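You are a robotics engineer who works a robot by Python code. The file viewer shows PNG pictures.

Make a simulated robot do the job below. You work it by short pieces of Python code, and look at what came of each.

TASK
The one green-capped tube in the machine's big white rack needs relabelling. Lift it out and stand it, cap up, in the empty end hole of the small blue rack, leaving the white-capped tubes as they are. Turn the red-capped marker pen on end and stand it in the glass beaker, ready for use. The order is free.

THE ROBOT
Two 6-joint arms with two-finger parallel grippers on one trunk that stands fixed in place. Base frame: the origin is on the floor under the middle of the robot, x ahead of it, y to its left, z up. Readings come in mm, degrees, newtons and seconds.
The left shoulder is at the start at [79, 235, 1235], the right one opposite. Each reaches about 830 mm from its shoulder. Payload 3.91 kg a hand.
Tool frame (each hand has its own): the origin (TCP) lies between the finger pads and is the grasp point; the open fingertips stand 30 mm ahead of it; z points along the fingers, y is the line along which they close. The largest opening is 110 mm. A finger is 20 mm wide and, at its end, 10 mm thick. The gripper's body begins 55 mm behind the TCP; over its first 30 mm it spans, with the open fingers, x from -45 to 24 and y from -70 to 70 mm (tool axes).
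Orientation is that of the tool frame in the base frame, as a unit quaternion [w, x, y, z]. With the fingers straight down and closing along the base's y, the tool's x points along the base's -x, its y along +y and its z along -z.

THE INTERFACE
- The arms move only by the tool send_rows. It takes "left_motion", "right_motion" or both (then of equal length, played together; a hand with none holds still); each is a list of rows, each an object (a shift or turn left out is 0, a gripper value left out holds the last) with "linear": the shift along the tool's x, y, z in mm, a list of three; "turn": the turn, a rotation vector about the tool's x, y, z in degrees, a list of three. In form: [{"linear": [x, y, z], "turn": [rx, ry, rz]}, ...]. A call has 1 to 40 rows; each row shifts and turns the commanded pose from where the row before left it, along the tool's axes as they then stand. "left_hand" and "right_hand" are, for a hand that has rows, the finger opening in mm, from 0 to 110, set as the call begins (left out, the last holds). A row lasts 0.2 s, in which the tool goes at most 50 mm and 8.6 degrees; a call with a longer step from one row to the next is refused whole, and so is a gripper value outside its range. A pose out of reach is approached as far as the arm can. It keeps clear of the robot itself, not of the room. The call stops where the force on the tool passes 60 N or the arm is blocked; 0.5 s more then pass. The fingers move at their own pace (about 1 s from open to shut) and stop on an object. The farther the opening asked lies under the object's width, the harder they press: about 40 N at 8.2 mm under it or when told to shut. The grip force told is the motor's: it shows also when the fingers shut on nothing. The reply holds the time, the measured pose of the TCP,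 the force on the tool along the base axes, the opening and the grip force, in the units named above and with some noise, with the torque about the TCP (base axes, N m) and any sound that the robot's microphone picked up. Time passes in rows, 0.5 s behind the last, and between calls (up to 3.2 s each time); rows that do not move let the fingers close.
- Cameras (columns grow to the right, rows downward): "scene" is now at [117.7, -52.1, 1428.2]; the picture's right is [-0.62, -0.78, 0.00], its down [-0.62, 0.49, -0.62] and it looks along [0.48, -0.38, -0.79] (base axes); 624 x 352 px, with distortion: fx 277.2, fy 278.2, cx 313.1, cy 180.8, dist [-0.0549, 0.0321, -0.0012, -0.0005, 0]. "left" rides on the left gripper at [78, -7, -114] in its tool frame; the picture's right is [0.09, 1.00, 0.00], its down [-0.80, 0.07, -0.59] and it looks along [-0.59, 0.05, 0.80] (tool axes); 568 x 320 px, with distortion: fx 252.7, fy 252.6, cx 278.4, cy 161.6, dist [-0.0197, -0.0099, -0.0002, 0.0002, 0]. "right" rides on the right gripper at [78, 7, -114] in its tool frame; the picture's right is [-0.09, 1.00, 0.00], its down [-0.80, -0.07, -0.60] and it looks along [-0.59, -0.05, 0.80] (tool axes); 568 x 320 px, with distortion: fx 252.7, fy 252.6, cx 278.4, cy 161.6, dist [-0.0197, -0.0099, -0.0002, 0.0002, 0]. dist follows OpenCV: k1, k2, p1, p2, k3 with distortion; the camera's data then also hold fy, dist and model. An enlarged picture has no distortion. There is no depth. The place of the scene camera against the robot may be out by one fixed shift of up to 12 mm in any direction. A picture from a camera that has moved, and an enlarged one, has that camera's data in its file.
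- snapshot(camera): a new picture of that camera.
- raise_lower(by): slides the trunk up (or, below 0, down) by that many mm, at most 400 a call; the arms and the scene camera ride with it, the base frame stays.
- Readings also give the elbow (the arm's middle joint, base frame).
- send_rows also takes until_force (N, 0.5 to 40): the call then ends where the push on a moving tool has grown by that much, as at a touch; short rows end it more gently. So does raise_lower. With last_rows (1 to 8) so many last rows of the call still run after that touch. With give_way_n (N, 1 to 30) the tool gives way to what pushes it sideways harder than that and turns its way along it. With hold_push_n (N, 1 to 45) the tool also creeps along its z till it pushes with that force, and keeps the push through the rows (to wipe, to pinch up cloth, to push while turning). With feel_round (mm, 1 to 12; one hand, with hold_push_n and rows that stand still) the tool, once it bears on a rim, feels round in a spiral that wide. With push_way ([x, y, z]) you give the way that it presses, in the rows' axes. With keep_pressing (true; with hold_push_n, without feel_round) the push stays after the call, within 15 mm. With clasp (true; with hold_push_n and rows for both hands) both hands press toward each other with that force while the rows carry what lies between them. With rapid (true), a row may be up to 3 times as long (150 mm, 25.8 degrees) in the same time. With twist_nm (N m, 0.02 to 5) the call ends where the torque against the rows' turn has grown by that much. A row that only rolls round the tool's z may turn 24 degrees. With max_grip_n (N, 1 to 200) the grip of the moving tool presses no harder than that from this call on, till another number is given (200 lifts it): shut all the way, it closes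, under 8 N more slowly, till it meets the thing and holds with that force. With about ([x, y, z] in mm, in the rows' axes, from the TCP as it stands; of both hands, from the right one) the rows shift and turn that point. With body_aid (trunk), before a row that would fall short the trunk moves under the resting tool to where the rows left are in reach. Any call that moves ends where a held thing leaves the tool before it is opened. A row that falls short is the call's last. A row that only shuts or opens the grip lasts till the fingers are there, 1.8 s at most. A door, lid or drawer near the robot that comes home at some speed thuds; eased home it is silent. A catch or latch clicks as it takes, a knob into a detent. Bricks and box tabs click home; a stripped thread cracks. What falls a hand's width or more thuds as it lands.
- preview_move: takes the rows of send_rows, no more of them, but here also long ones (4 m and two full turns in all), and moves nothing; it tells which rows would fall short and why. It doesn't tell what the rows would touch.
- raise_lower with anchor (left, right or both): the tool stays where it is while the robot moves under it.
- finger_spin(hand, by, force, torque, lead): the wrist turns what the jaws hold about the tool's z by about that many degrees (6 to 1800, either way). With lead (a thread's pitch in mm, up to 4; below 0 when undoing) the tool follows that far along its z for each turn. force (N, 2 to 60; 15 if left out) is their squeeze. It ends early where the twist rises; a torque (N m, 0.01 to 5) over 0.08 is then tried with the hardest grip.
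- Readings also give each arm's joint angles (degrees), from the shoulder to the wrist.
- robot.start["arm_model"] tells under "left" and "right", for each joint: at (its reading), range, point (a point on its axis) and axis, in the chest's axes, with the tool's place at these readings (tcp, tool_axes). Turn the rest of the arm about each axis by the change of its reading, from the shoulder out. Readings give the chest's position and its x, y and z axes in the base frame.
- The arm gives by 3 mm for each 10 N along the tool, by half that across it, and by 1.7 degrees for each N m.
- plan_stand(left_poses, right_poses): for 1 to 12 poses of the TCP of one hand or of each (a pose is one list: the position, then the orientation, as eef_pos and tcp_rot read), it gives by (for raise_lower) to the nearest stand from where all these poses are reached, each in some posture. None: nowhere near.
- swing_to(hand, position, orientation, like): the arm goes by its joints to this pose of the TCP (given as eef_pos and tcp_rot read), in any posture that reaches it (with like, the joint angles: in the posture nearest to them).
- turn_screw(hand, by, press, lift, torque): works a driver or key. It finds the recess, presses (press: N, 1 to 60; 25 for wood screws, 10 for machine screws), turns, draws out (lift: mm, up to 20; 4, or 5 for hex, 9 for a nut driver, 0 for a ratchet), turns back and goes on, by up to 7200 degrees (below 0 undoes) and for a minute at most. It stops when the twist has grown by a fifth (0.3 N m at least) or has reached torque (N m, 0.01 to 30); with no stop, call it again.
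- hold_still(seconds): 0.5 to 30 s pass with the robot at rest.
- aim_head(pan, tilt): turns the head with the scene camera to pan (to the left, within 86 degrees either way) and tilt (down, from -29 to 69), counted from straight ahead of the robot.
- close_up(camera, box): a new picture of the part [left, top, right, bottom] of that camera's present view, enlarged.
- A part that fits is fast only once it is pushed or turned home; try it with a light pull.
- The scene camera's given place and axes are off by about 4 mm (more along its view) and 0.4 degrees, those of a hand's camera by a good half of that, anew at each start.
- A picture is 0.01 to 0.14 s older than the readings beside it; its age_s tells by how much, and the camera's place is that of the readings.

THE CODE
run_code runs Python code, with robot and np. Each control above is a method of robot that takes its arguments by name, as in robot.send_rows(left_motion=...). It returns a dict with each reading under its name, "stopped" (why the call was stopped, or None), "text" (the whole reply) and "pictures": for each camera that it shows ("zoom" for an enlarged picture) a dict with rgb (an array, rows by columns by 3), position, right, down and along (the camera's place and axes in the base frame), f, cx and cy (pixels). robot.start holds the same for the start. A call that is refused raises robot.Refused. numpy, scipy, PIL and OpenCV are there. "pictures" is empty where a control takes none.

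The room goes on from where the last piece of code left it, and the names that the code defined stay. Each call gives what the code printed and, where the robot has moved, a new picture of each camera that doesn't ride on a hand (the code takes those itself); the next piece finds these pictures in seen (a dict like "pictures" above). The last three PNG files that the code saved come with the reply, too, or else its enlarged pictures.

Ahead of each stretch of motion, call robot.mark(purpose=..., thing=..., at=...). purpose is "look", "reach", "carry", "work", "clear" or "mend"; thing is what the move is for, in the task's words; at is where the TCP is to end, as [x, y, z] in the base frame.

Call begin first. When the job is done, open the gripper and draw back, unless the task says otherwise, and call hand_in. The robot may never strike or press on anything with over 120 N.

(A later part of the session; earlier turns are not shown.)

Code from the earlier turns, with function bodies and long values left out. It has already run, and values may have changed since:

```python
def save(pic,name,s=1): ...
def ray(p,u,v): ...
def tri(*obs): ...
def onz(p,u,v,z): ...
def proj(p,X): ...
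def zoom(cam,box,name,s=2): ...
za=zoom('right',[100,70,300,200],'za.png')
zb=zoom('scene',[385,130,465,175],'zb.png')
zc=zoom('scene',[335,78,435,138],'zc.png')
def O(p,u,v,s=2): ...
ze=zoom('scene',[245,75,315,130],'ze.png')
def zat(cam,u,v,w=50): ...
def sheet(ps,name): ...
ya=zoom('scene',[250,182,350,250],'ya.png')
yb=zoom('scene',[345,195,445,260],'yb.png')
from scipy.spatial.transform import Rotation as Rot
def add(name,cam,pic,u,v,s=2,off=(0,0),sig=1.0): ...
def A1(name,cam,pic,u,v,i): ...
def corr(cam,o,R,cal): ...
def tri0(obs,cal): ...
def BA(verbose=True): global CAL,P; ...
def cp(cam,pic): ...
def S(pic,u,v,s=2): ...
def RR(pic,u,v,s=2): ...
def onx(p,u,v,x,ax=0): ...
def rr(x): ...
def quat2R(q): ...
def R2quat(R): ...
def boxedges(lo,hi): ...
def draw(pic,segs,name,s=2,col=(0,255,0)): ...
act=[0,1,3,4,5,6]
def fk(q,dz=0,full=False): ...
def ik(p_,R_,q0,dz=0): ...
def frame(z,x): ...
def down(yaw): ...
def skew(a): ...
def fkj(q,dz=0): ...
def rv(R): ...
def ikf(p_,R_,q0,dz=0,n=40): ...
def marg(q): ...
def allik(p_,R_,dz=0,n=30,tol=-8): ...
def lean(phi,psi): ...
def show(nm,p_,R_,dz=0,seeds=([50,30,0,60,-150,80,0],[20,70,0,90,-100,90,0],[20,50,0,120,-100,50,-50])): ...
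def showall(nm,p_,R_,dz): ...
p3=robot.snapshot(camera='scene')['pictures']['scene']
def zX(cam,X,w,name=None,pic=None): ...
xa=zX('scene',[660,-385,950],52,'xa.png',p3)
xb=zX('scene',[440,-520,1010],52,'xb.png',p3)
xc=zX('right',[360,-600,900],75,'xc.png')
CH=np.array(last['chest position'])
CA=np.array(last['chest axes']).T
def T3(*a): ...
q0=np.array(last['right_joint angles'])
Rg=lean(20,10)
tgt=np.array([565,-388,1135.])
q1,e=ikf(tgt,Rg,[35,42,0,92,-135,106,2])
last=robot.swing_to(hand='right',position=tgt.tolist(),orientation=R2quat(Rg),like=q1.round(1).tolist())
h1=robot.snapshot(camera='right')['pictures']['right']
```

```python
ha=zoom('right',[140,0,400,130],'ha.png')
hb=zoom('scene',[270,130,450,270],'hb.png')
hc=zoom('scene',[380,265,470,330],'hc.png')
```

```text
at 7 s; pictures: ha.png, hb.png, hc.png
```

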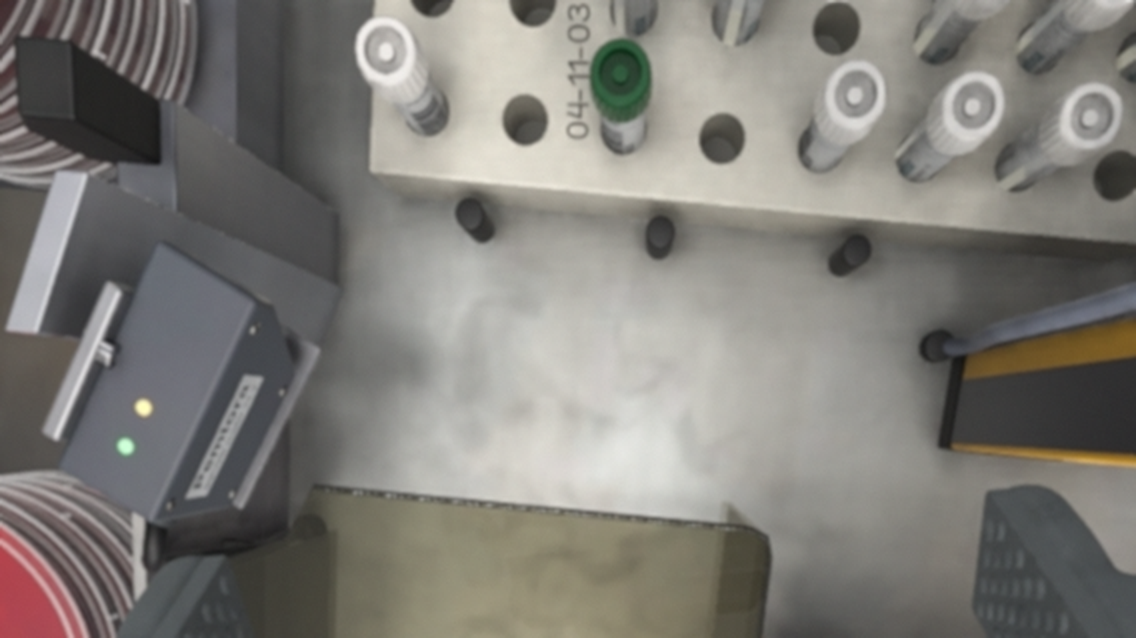

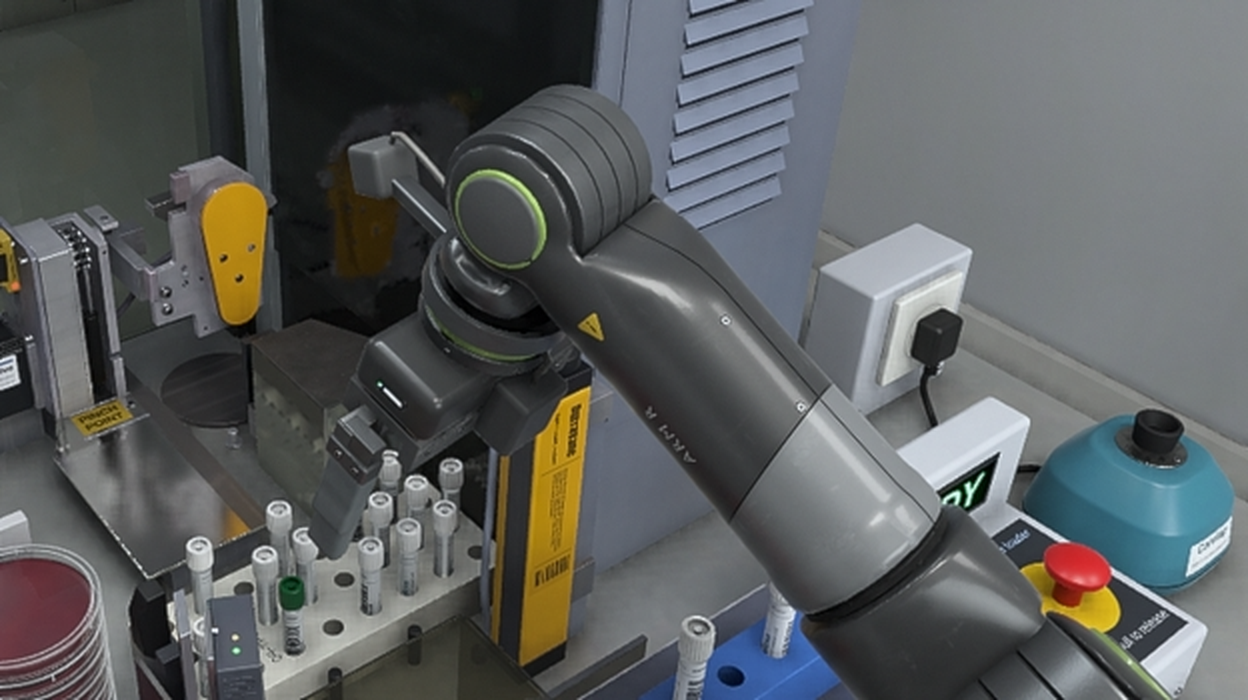

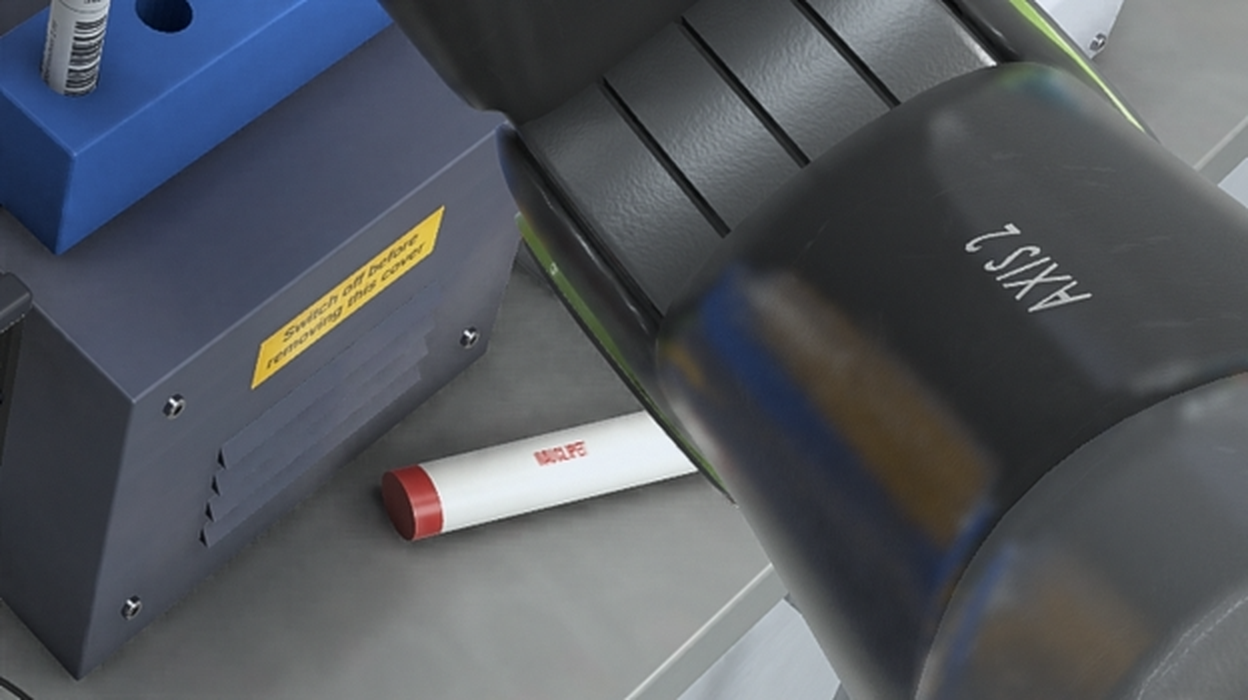

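```python
for k,uv in {'green':(620,73),'w4':(855,94),'w5':(971,105),'w6':(1090,117),'e1':(721,138),'e2':(836,28),'led1':(143,407),'led2':(126,446),'scf':(254,299),'scn':(157,525)}.items(): add(k,'right',ha,*uv)
for pic,a,b in((ze,(507,246),(538,415)),(ya,(448,326),(467,465)),(xa,(449,314),(467,484))): add('scf','scene',pic,*a,sig=2); add('scn','scene',pic,*b,sig=2)
for k,uv in {'bs1':(131,607),'bs2':(174,406),'bs4':(470,337),'lab':(252,390),'btc':(74,153),'bbc':(58,256),'txt':(561,453),'butt':(398,506)}.items(): add(k,'scene',hc,*uv)
add('bs4','right',xc,656,361); add('txt','right',xc,645,261,sig=2); add('txt','right',za,374,242,sig=2); add('butt','scene',zb,217,499); add('butt','right',xc,789,289,sig=2)
BA()
def cur(): return np.array(last['right_eef_pos'],float),quat2R(last['right_tcp_rot'])
from scipy.spatial.transform import Slerp
def rows_from(poses,p0,R0):
    rows=[]
    for p_,R_ in poses:
        rows.append({'linear':(R0.T@(p_-p0)).round(3).tolist(),'turn':np.degrees(Rot.from_matrix(R0.T@R_).as_rotvec()).round(3).tolist()}); p0,R0=p_,R_
    return rows
def bez(ctrl,t):
    c_=[np.array(x,float) for x in ctrl]
    while len(c_)>1: c_=[a*(1-t)+b*t for a,b in zip(c_,c_[1:])]
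    return c_[0]
def ease(t): return 0.5-0.5*np.cos(np.pi*t)
def curve(ctrl,R0,R1,n,ra=0,rb=1):
    sl=Slerp([0,1],Rot.from_matrix([R0,R1])); out=[]
    for t in np.linspace(0,1,n+1)[1:]:
        s_=ease(t); u=np.clip((s_-ra)/(rb-ra),0,1)
        if ra>0 or rb<1: u=ease(u)
        out.append((bez(ctrl,s_),sl(u).as_matrix()))
    return out
def check(poses,every=2):
    global CH,CA
    CH=np.array(last['chest position']);CA=np.array(last['chest axes']).T
    q=np.array(last['right_joint angles'])
    for i,(p_,R_) in enumerate(poses):
        q,e=ikf(p_,R_,q)
        if i%every==0 or i==len(poses)-1: print(p_.round(0),q[act].round(0),round(e,1),'marg',round(marg(q)),'elbow',fkj(q)[3][2].round(0))
def brief(r):
    print({k:r[k] for k in ('stopped','time','right_eef_pos','right_tcp_rot','right_ft_force','right_torque','right_grip_width','right_gripper_force','right_joint angles','chest position')})
```

```text
cost 67.83574350216361 n 164 table 862.5 {'scene': array([-0.07,  0.83,  5.33,  0.1 , -0.49, -0.25]), 'left': array([-1.22, -0.07,  0.3 ,  0.1 , -0.06, -0.06]), 'right': array([-0.97, -0.56, -1.33, -0.14,  0.02,  0.12]), 'sh': array([-3.77,  4.85, -0.28])}
ts1 [318.4 -29.6 861.8] [0.8 0.8 2.3] [0.3, 0.1, 0.5]
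st1 [373.3  69.6 862.8] [0.9 0.9 2.3] [0.3, 0.3, 0.7]
st2 [396.3  77.8 862.6] [1.  0.9 2.4] [0.5, 0.2, 0.4]
sp1 [490.6  11.9 862.6] [1.3 0.9 2.4] [0.1, 0.1]
sp2 [446.1 -30.8 862.7] [1.2 0.8 2.4] [0.1, 0.1]
ps1 [538.4 -79.1 887.2] [1.6 0.8 2.5] [0.1, 0.1]
ts2 [ 319.  -618.2  862.3] [1.  1.8 2.4] [0.4, 0.4, 1.0]
pans [ 340.1 -644.   875.7] [1.5 2.7 3.3] [1.5, 0.5, 1.0]
ring [ 334.8 -617.1  869.7] [2.6 4.9 6. ] [0.9, 0.6]
btc [ 425.7 -449.2 1012.1] [1.2 1.3 2.4] [1.0, 0.0, 0.0, 0.1, 0.3]
bbc [ 425.6 -449.7  974.8] [1.1 1.2 2.4] [1.0, 0.1, 0.1, 0.2, 0.9, 0.3]
h2 [ 443.4 -499.8 1012.9] [1.4 1.7 2.5] [0.1, 0.0, 0.1, 0.1]
h4 [ 443.5 -567.9 1012.8] [1.9 2.9 3.1] [0.0, 0.0, 0.0]
lab [ 385.8 -482.1  941.2] [1.4 1.9 3. ] [0.5, 0.1, 0.1]
bs1 [ 386.2 -450.3  878.9] [1.2 1.3 2.9] [0.9, 0.1, 1.0, 0.1]
bs2 [ 385.9 -450.3  961.2] [1.1 1.2 2.5] [0.5, 0.2, 1.0, 0.2]
gs1 [ 412.6 -284.7  959.9] [1.4 0.8 2.6] [0.2, 0.1]
gs2 [ 413.  -417.   959.2] [1.4 1.1 2.6] [0.5, 0.2, 1.0]
hs1 [ 427.8 -299.   993.8] [1.4 0.8 2.5] [0.2, 0.1]
hs2 [ 427.5 -308.9  994.1] [1.5 0.9 2.5] [0.5, 0.3]
hs3 [ 428.9 -395.   993.1] [1.3 1.2 2.5] [1.1, 0.3, 0.2]
hs4 [ 428.9 -405.1  992.9] [1.2 1.1 2.4] [1.3, 0.2, 0.2, 0.1]
green [ 684.8 -374.2  956.2] [1.  0.7 2.2] [0.5, 0.1, 0.5, 0.3]
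w1 [ 715.8 -373.2  956.5] [3.7 2.1 3.7] [0.3, 0.4, 0.1]
w2 [ 714.5 -402.9  957.8] [3.7 2.2 3.7] [0.2, 0.2, 0.3]
w3 [ 747.1 -403.2  957.1] [3.9 2.3 3.7] [0.0, 0.1, 0.1]
w4 [ 685.2 -434.9  955.1] [1.1 0.8 2.3] [0.3, 0.1, 0.2, 0.1]
w5 [ 685.  -464.9  955.5] [1.1 0.9 2.3] [0.2, 0.2, 0.4, 0.4]
w6 [ 684.9 -495.4  955.5] [1.1 1.  2.3] [0.3, 0.1, 0.3, 0.2]
w7 [ 747.6 -342.8  956.8] [3.9 1.9 3.7] [0.0, 0.0, 0.0]
e1 [ 684.8 -404.4  900.1] [1.  0.7 2.3] [0.3, 0.1, 0.3, 0.2]
e2 [ 716.6 -434.6  900.5] [1.2 0.9 2.4] [0.3, 0.2, 0.3, 0.3]
led1 [ 594.2 -286.7 1041.9] [0.7 0.5 1.9] [0.1, 0.2, 0.1, 0.1]
led2 [ 586.1 -282.8 1041.8] [0.7 0.5 1.9] [0.1, 0.1, 0.2, 0.0]
bs3 [ 385.1 -584.9  962.1] [1.3 2.1 2.9] [0.2, 0.2, 0.2]
b1 [ 443.6 -465.5 1068.6] [1.7 2.1 2.7] [0.2, 0.2, 0.1]
b3 [ 442.6 -532.4 1069.7] [1.7 2.5 2.7] [0.1, 0.2, 0.2]
sw [ 438.2 -680.7  947.7] [1.8 2.7 3.1] [0.1, 0.2, 1.0, 0.6]
mbc [ 386.2 -598.   975.6] [1.8 2.8 3.9] [0.2, 0.6]
feed [ 387.2 -672.7  922.6] [4.1 5.8 7.7] [0.9, 0.7]
lower [ 387.4 -723.   923.4] [3.8 6.  7.1] [0.8, 0.6]
ptc [ 344.7 -633.7  921. ] [1.8 2.9 3.9] [0.5, 0.9, 0.4]
scf [ 616.7 -309.5 1041.3] [0.8 0.6 2. ] [0.3, 0.7, 0.2, 0.9]
scn [ 570.6 -288.2 1040.8] [0.7 0.5 1.9] [0.3, 0.6, 0.3, 0.5]
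bs4 [ 386.  -585.9  878.9] [1.7 2.5 4.1] [0.1, 0.1]
txt [ 349.8 -577.6  877.6] [1.7 3.1 4.8] [0.2, 0.7, 1.2]
butt [ 368.  -535.3  868.8] [1.3 2.1 3.2] [0.1, 0.0, 0.2]
at 7 s; pictures: none, as the robot has not moved
```

```python
capc=np.array([684.8,-374.2,947.])
Pg=capc-18*Rg[:,2]
p0,R0=cur()
hov=Pg+[0,0,42]
poses=curve([p0,[650,-380,1125],hov+[0,0,70],hov],R0,Rg,10); check(poses)
rows=rows_from(poses,p0,R0)
pv=robot.preview_move(right_motion=rows); print(pv['text'])
```

```text
[ 571. -386. 1134.] [  32.   41.   99. -134.  107.    5.] 0.0 marg 8 elbow [ 271. -451. 1151.]
[ 611. -383. 1124.] [  36.   37.   89. -140.  104.   -0.] 0.0 marg 11 elbow [ 300. -424. 1151.]
[ 654. -379. 1093.] [  40.   32.   77. -147.   98.   -6.] 0.0 marg 17 elbow [ 325. -394. 1152.]
[ 675. -376. 1046.] [  41.   28.   67. -150.   90.  -10.] 0.0 marg 14 elbow [ 331. -375. 1146.]
[ 679. -375. 1011.] [  40.   26.   62. -152.   84.  -12.] 0.0 marg 12 elbow [ 329. -366. 1138.]
[ 679. -375. 1006.] [  40.   26.   61. -152.   84.  -12.] 0.0 marg 12 elbow [ 329. -365. 1137.]
every row is in reach
at 7 s; pictures: scene
```

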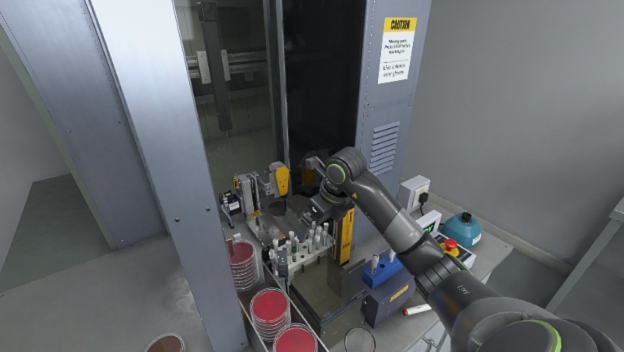

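```python
CMD=(tgt.copy(),Rg.copy())
def go(poses,**kw):
    global last,CMD
    rows=rows_from(poses,*CMD)
    last=robot.send_rows(right_motion=rows,**kw)
    CMD=poses[-1] if last['stopped'] is None else cur()
    brief(last); p_,R_=cur(); print('err',(p_-CMD[0]).round(1),np.degrees(rv(R_@CMD[1].T)).round(2))
    return last
robot.mark(purpose='reach',thing='green-capped tube',at=Pg.round(1).tolist())
go(poses,right_hand=31)
print(last['pictures'].keys())
h2=robot.snapshot(camera='right')['pictures']['right']; save(h2,'h2.png',2)
ia=zX('right',[685,-374,957],70,'ia.png',h2)
ib=zX('scene',[670,-374,990],55,'ib.png')
```

```text
{'stopped': None, 'time': 9.7, 'right_eef_pos': [678.5, -373.5, 1007.8], 'right_tcp_rot': [-0.015, 0.981, 0.088, 0.173], 'right_ft_force': [-0.8, -0.1, 0.9], 'right_torque': [-0.01, 0.0, 0.03], 'right_grip_width': 30.9, 'right_gripper_force': 0.1, 'right_joint angles': [39.7, 26.3, 0.0, 63.1, -151.8, 84.4, -12.0], 'chest position': [4.3, 0.3, 1356.3]}
err [-0.2  1.8  1.9] [-0.06 -0.01  0.24]
dict_keys([])
at 10 s; pictures: scene, h2.png, ia.png, ib.png
```

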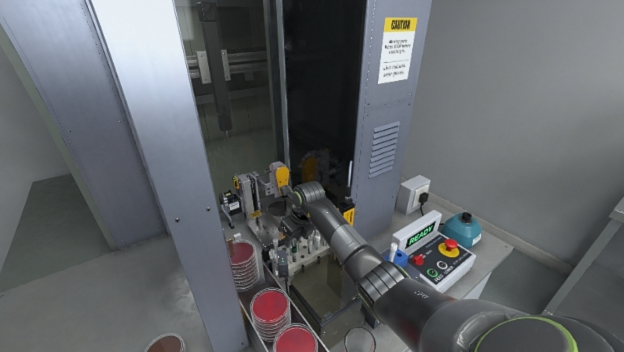

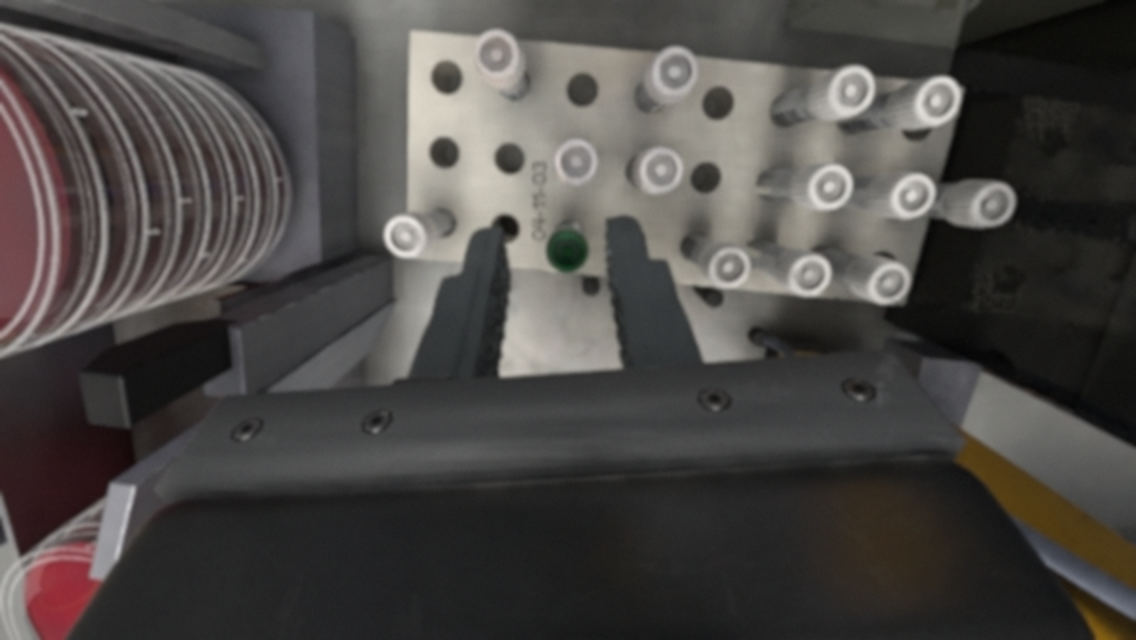

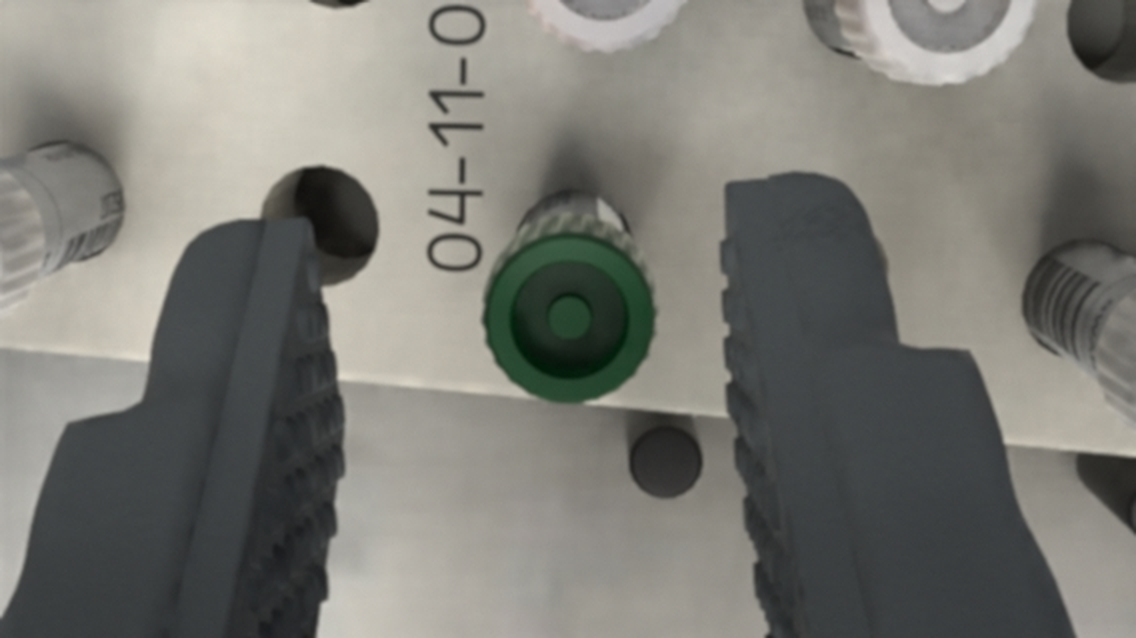

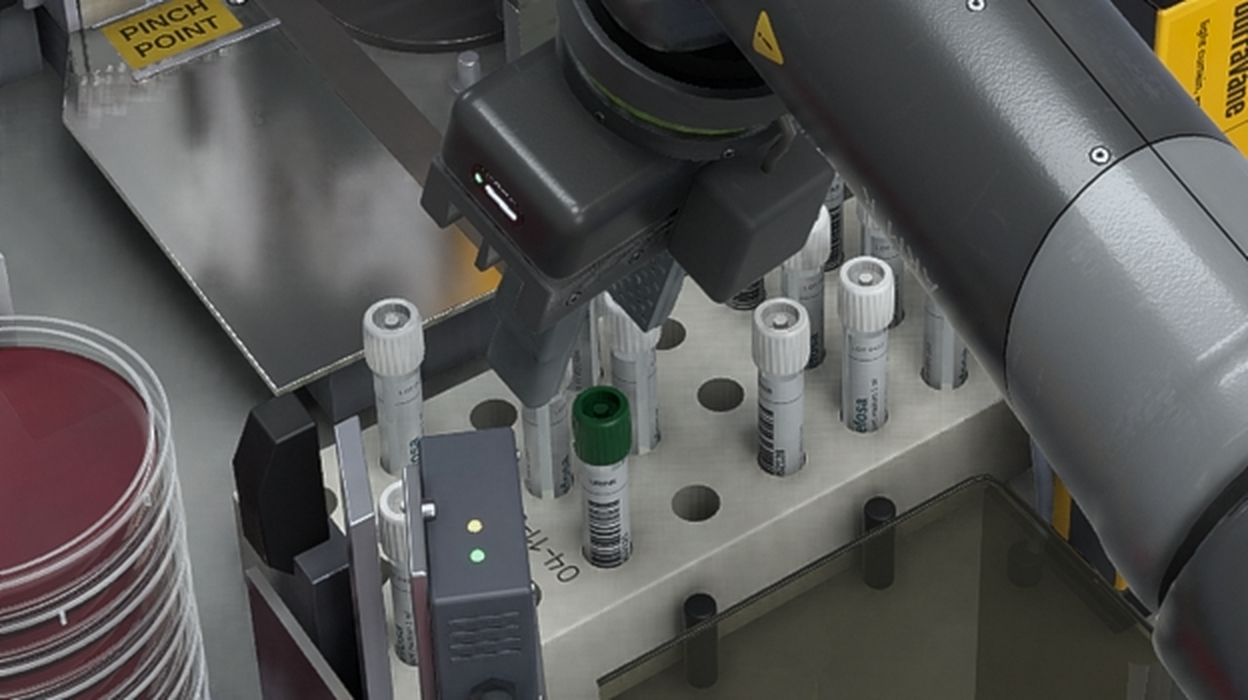

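```python
add('green','right',ia,570,317)
for k,uv in {'w1':(576,161),'w2':(660,170),'w3':(675,71),'w4':(729,267),'w5':(810,274),'w6':(889,283),'w7':(497,54),'e2':(705,177)}.items(): add(k,'right',h2,*uv)
for k,uv in {'green':(601,407),'w4':(780,319),'w5':(866,277),'w7':(392,320),'e1':(696,503),'e2':(720,395),'led1':(474,525),'led2':(477,555)}.items(): add(k,'scene',ib,*uv)
BA(['green','w1','w2','w4','h4','h2','e1'])
p_,R_=cur()
print('cam in tool',R_.T@(ia['position']-p_))
print('green tool',R_.T@(P['green']-p_), onz(*RR(ia,570,317),P['green'][2]))
def gseg(p_,R_,w):
    G=[((-10,w/2,0),(10,w/2+10,30)),((-10,-w/2-10,0),(10,-w/2,30)),((-24,-49,-95),(24,49,-55)),((-48,-17,-108),(-24,17,-70))]
    return [(p_+R_@a,p_+R_@b) for lo,hi in G for a,b in boxedges(lo,hi)]
draw(cp('right',ia),gseg(p_,R_,31)[:24],'ia.png')
draw(cp('scene',ib),gseg(p_,R_,31),'ib.png')
ic=zX('scene',[400,-720,930],45,'ic.png')
```

```text
cost 74.7064077071443 n 198 table 862.8 {'scene': array([-0.15,  0.76,  5.54,  0.1 , -0.46, -0.25]), 'left': array([-1.2 , -0.15,  0.18,  0.11, -0.06, -0.04]), 'right': array([-0.48, -0.89, -1.82, -0.15,  0.  ,  0.13]), 'sh': array([-4.01,  5.52, -0.27])}
h2 [ 443.2 -499.6 1012.8] [1.3 1.6 2.5] [0.1, 0.1, 0.1, 0.0]
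h4 [ 443.3 -567.8 1012.7] [1.8 2.8 3.1] [0.0, 0.0, 0.0]
green [ 685.5 -374.5  955.3] [0.6 0.5 1.8] [0.5, 0.2, 0.6, 0.3, 0.0, 0.1]
w1 [ 717.6 -374.2  954.7] [0.8 0.6 1.9] [0.3, 0.4, 0.2, 0.1]
w2 [ 717.2 -404.4  955.2] [0.9 0.7 1.9] [0.3, 0.1, 0.5, 0.3]
w4 [ 685.7 -435.3  954.5] [0.7 0.6 1.9] [0.2, 0.2, 0.4, 0.2, 0.4, 0.3]
e1 [ 685.5 -404.8  899.2] [0.8 0.6 2. ] [0.3, 0.2, 0.2, 0.2, 0.3]
cam in tool [  76.59355517    6.22552209 -113.54637899]
green tool [-11.6729617    2.20374365  51.63486357] [ 685.5 -374.5  955.3]
at 10 s; pictures: ia.png, ib.png, ic.png
```

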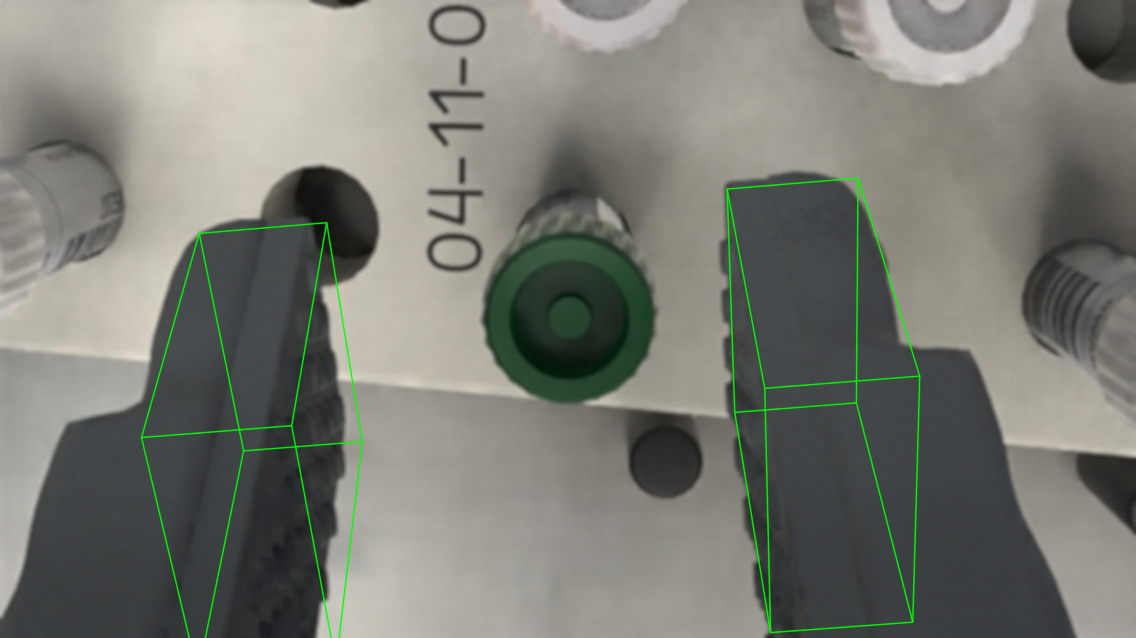

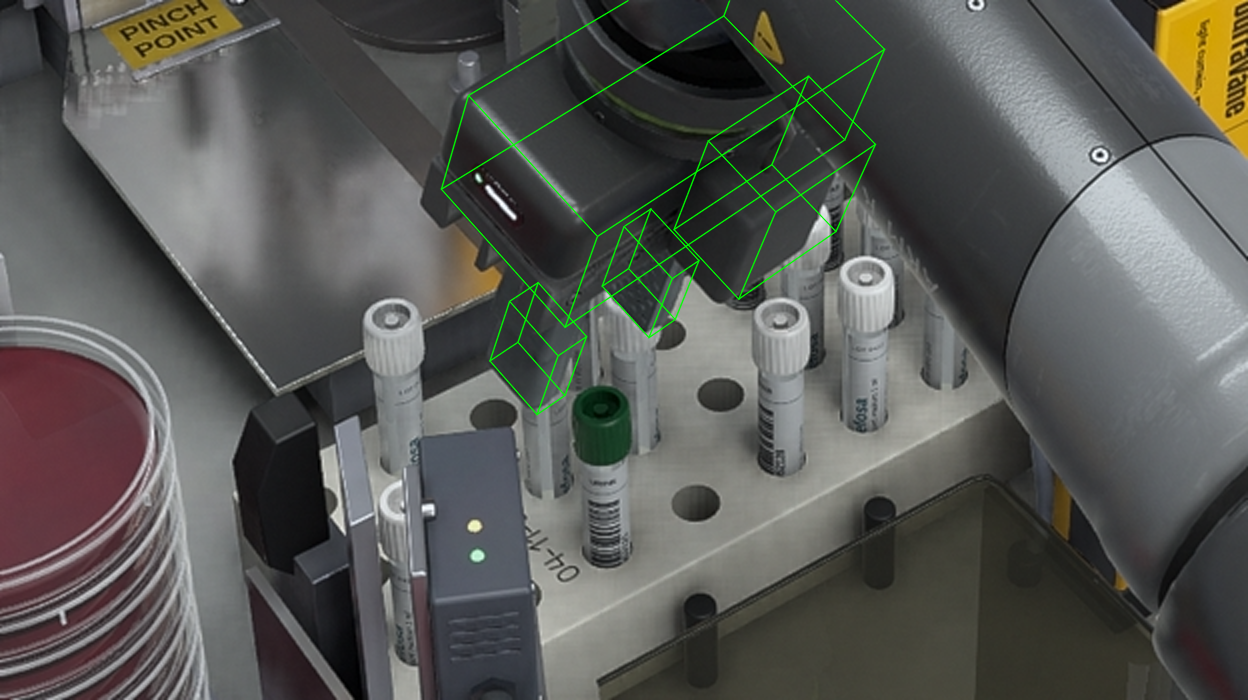

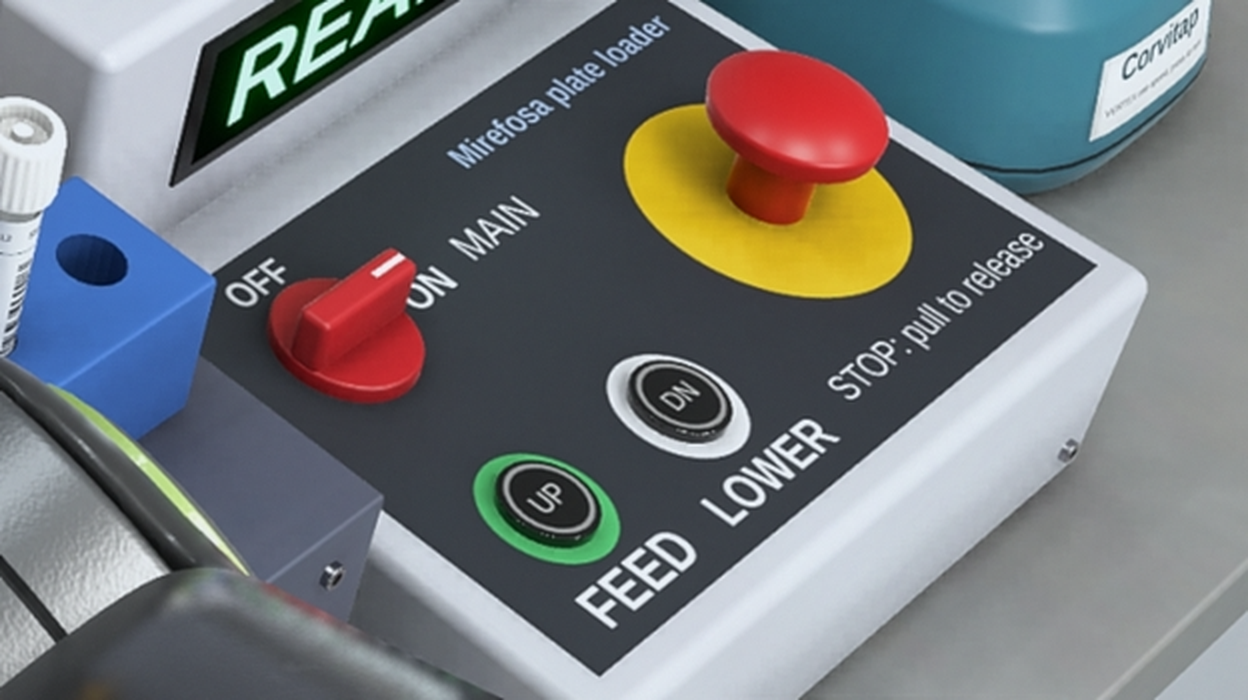

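```python
capc=np.array([685.5,-374.5,946.5])
Pg=capc-18*Rg[:,2]+0.6*Rg[:,1]; print(Pg)
robot.mark(purpose='reach',thing='green-capped tube',at=Pg.round(1).tolist())
go(curve([CMD[0],Pg-[0,0.9,0.9]],Rg,Rg,6))
ja=zX('right',[685,-374,957],70,'ja.png')
jb=zX('scene',[670,-374,970],55,'jb.png')
pj=ja['position']-cur()[1]@np.array([76.59,6.23,-113.55]); print('now',pj, cur()[1].T@(capc-pj))
```

```text
[ 679.54135531 -376.15992579  963.41446717]
{'stopped': None, 'time': 11.4, 'right_eef_pos': [678.2, -377.0, 962.0], 'right_tcp_rot': [-0.013, 0.981, 0.088, 0.174], 'right_ft_force': [-0.8, 0.8, 0.6], 'right_torque': [-0.01, 0.02, 0.01], 'right_grip_width': 30.9, 'right_gripper_force': 0.0, 'right_joint angles': [38.7, 24.8, 0.0, 56.6, -152.6, 77.4, -14.7], 'chest position': [5.3, 0.5, 1353.6]}
err [-1.3  0.1 -0.5] [-0.27 -0.14  0.2 ]
now [ 680.01111659 -378.26863511  963.62071563] [-0.17572665 -2.82461536 18.15048273]
at 11 s; pictures: scene, ja.png, jb.png
```

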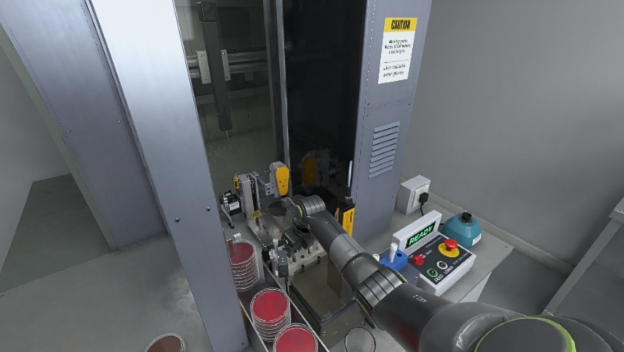

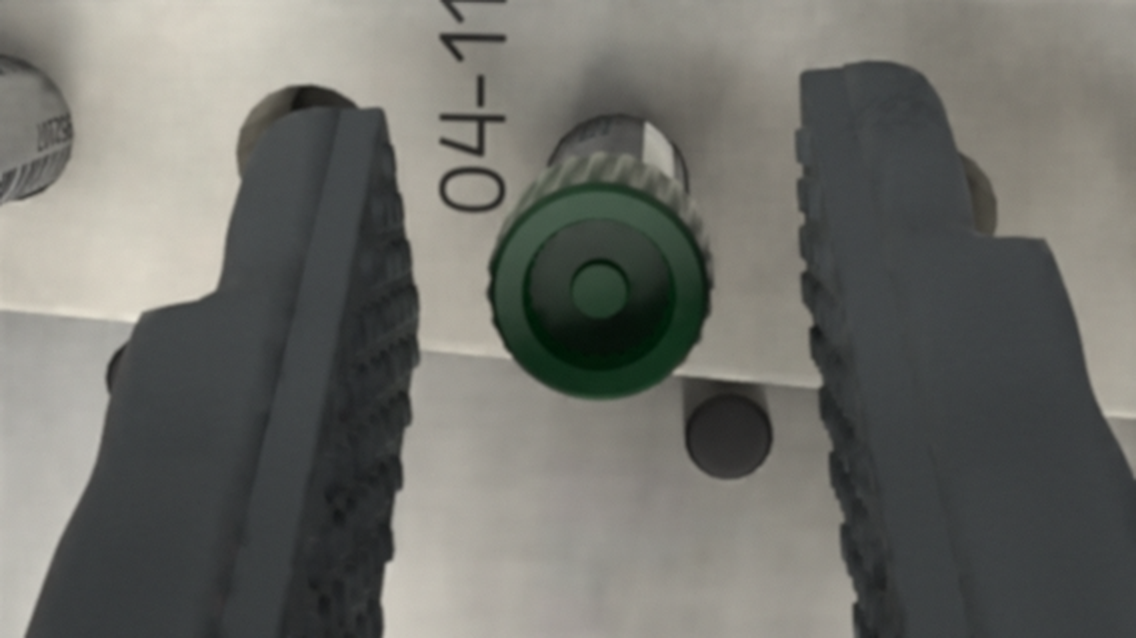

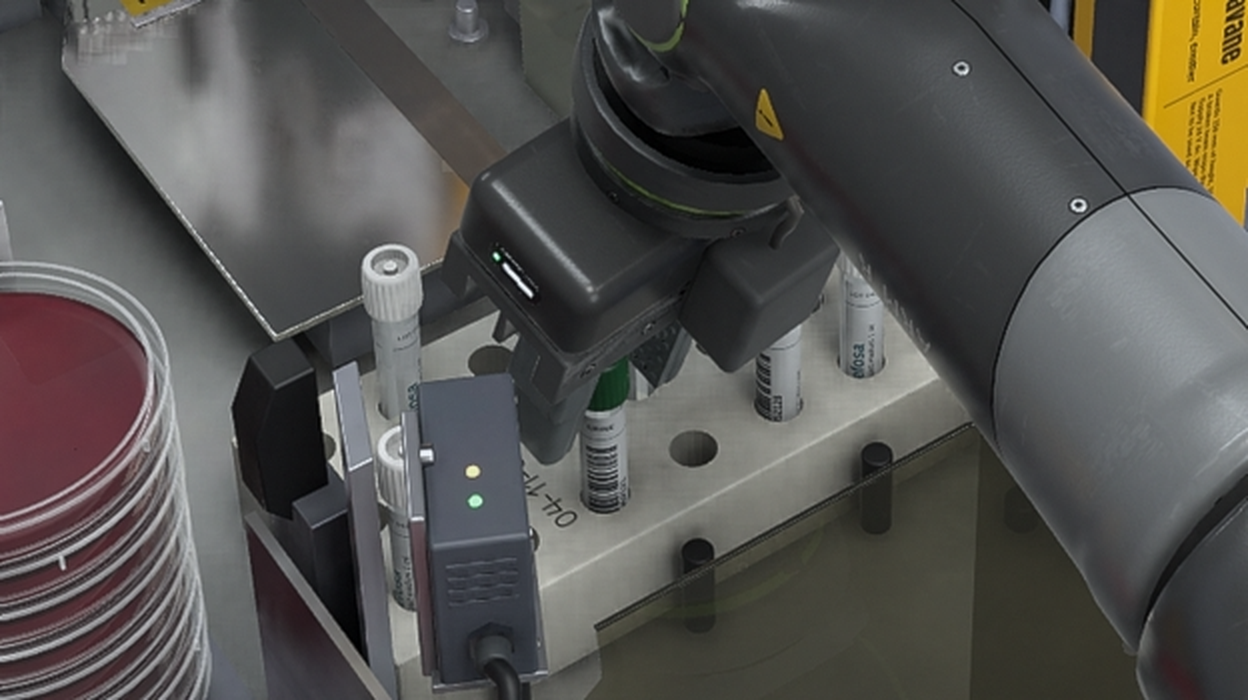

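```python
robot.mark(purpose='reach',thing='green-capped tube',at=Pg.round(1).tolist())
go([(CMD[0].copy(),Rg)],right_hand=0,max_grip_n=20)
ka=zX('right',[685,-374,957],70,'ka.png')
kb=zX('scene',[680,-374,950],52,'kb.png')
```

```text
{'stopped': None, 'time': 12.7, 'right_eef_pos': [678.7, -377.0, 961.8], 'right_tcp_rot': [-0.014, 0.981, 0.088, 0.172], 'right_ft_force': [-0.1, -0.7, 0.1], 'right_torque': [-0.02, -0.04, 0.0], 'right_grip_width': 15.9, 'right_gripper_force': 17.8, 'right_joint angles': [39.0, 24.8, 0.0, 56.1, -152.7, 77.5, -14.7], 'chest position': [5.2, 0.5, 1353.6]}
err [-0.8  0.1 -0.7] [-0.18  0.09  0.22]
at 13 s; pictures: scene, ka.png, kb.png
```

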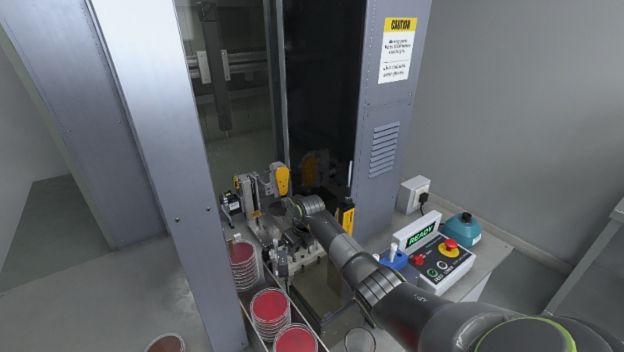

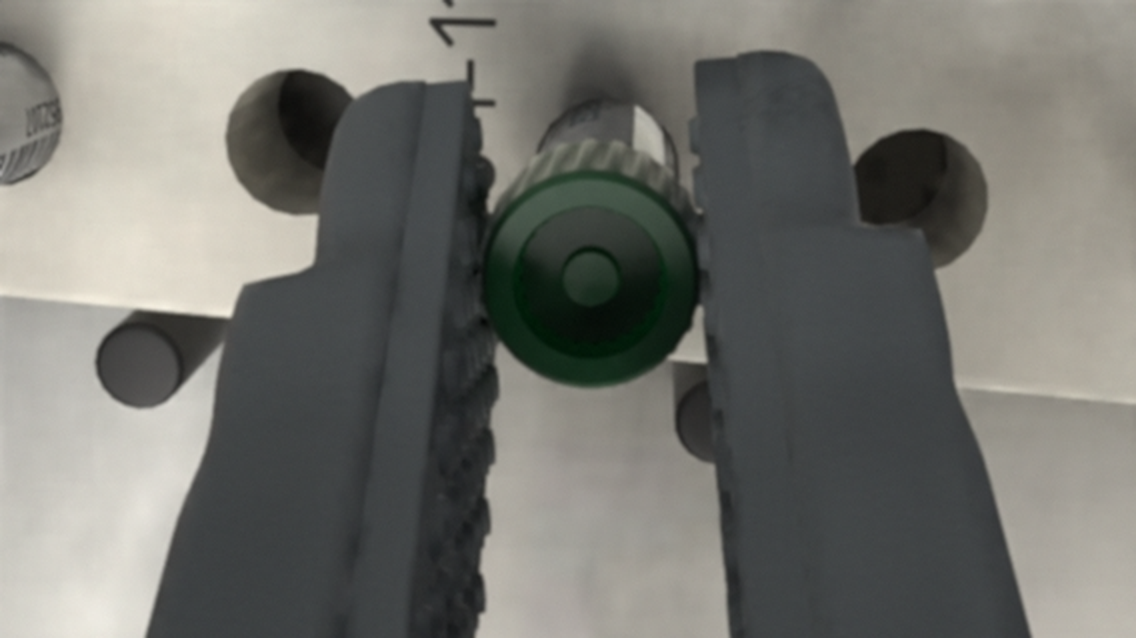

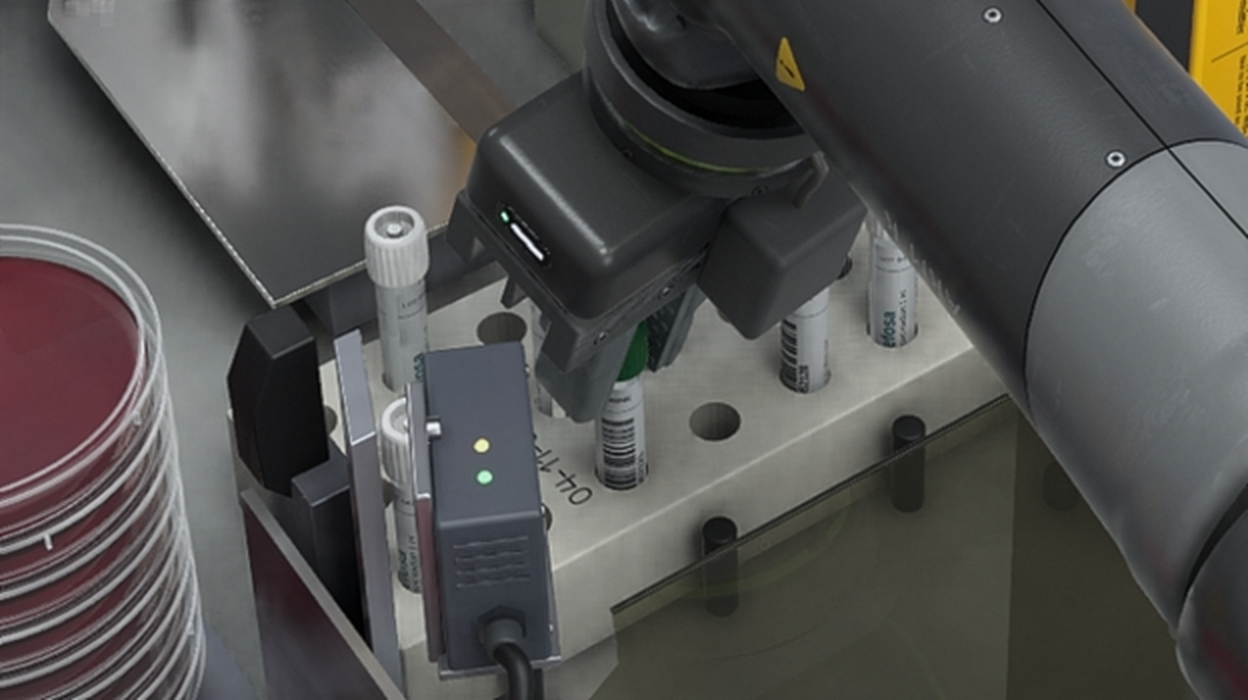

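```python
gp,gR=cur(); GP=CMD[0].copy()
up=CMD[0]+[0,0,95]
poses=curve([CMD[0],up],Rg,Rg,9); check(poses,4)
robot.mark(purpose='carry',thing='green-capped tube',at=up.round(1).tolist())
go(poses)
la=zX('right',cur()[0]+[6,2,-6],70,'la.png')
lb=zX('scene',[685,-374,975],52,'lb.png')
```

```text
[ 680. -377.  965.] [  39.   25.   56. -152.   78.  -15.] 0.0 marg 12 elbow [ 327. -359. 1127.]
[ 680. -377. 1018.] [  41.   27.   63. -151.   86.  -12.] 0.0 marg 13 elbow [ 331. -369. 1138.]
[ 680. -377. 1058.] [  42.   29.   67. -150.   91.  -10.] 0.0 marg 14 elbow [ 338. -376. 1150.]
{'stopped': None, 'time': 15.0, 'right_eef_pos': [681.3, -377.7, 1058.1], 'right_tcp_rot': [-0.014, 0.981, 0.086, 0.171], 'right_ft_force': [-0.8, -0.3, -0.8], 'right_torque': [0.01, 0.01, -0.02], 'right_grip_width': 15.9, 'right_gripper_force': 17.8, 'right_joint angles': [42.7, 28.8, 0.0, 67.0, -149.9, 91.4, -10.1], 'chest position': [5.3, 0.4, 1353.6]}
err [ 1.8 -0.6  0.6] [-0.15  0.21  0.  ]
at 15 s; pictures: scene, la.png, lb.png
```

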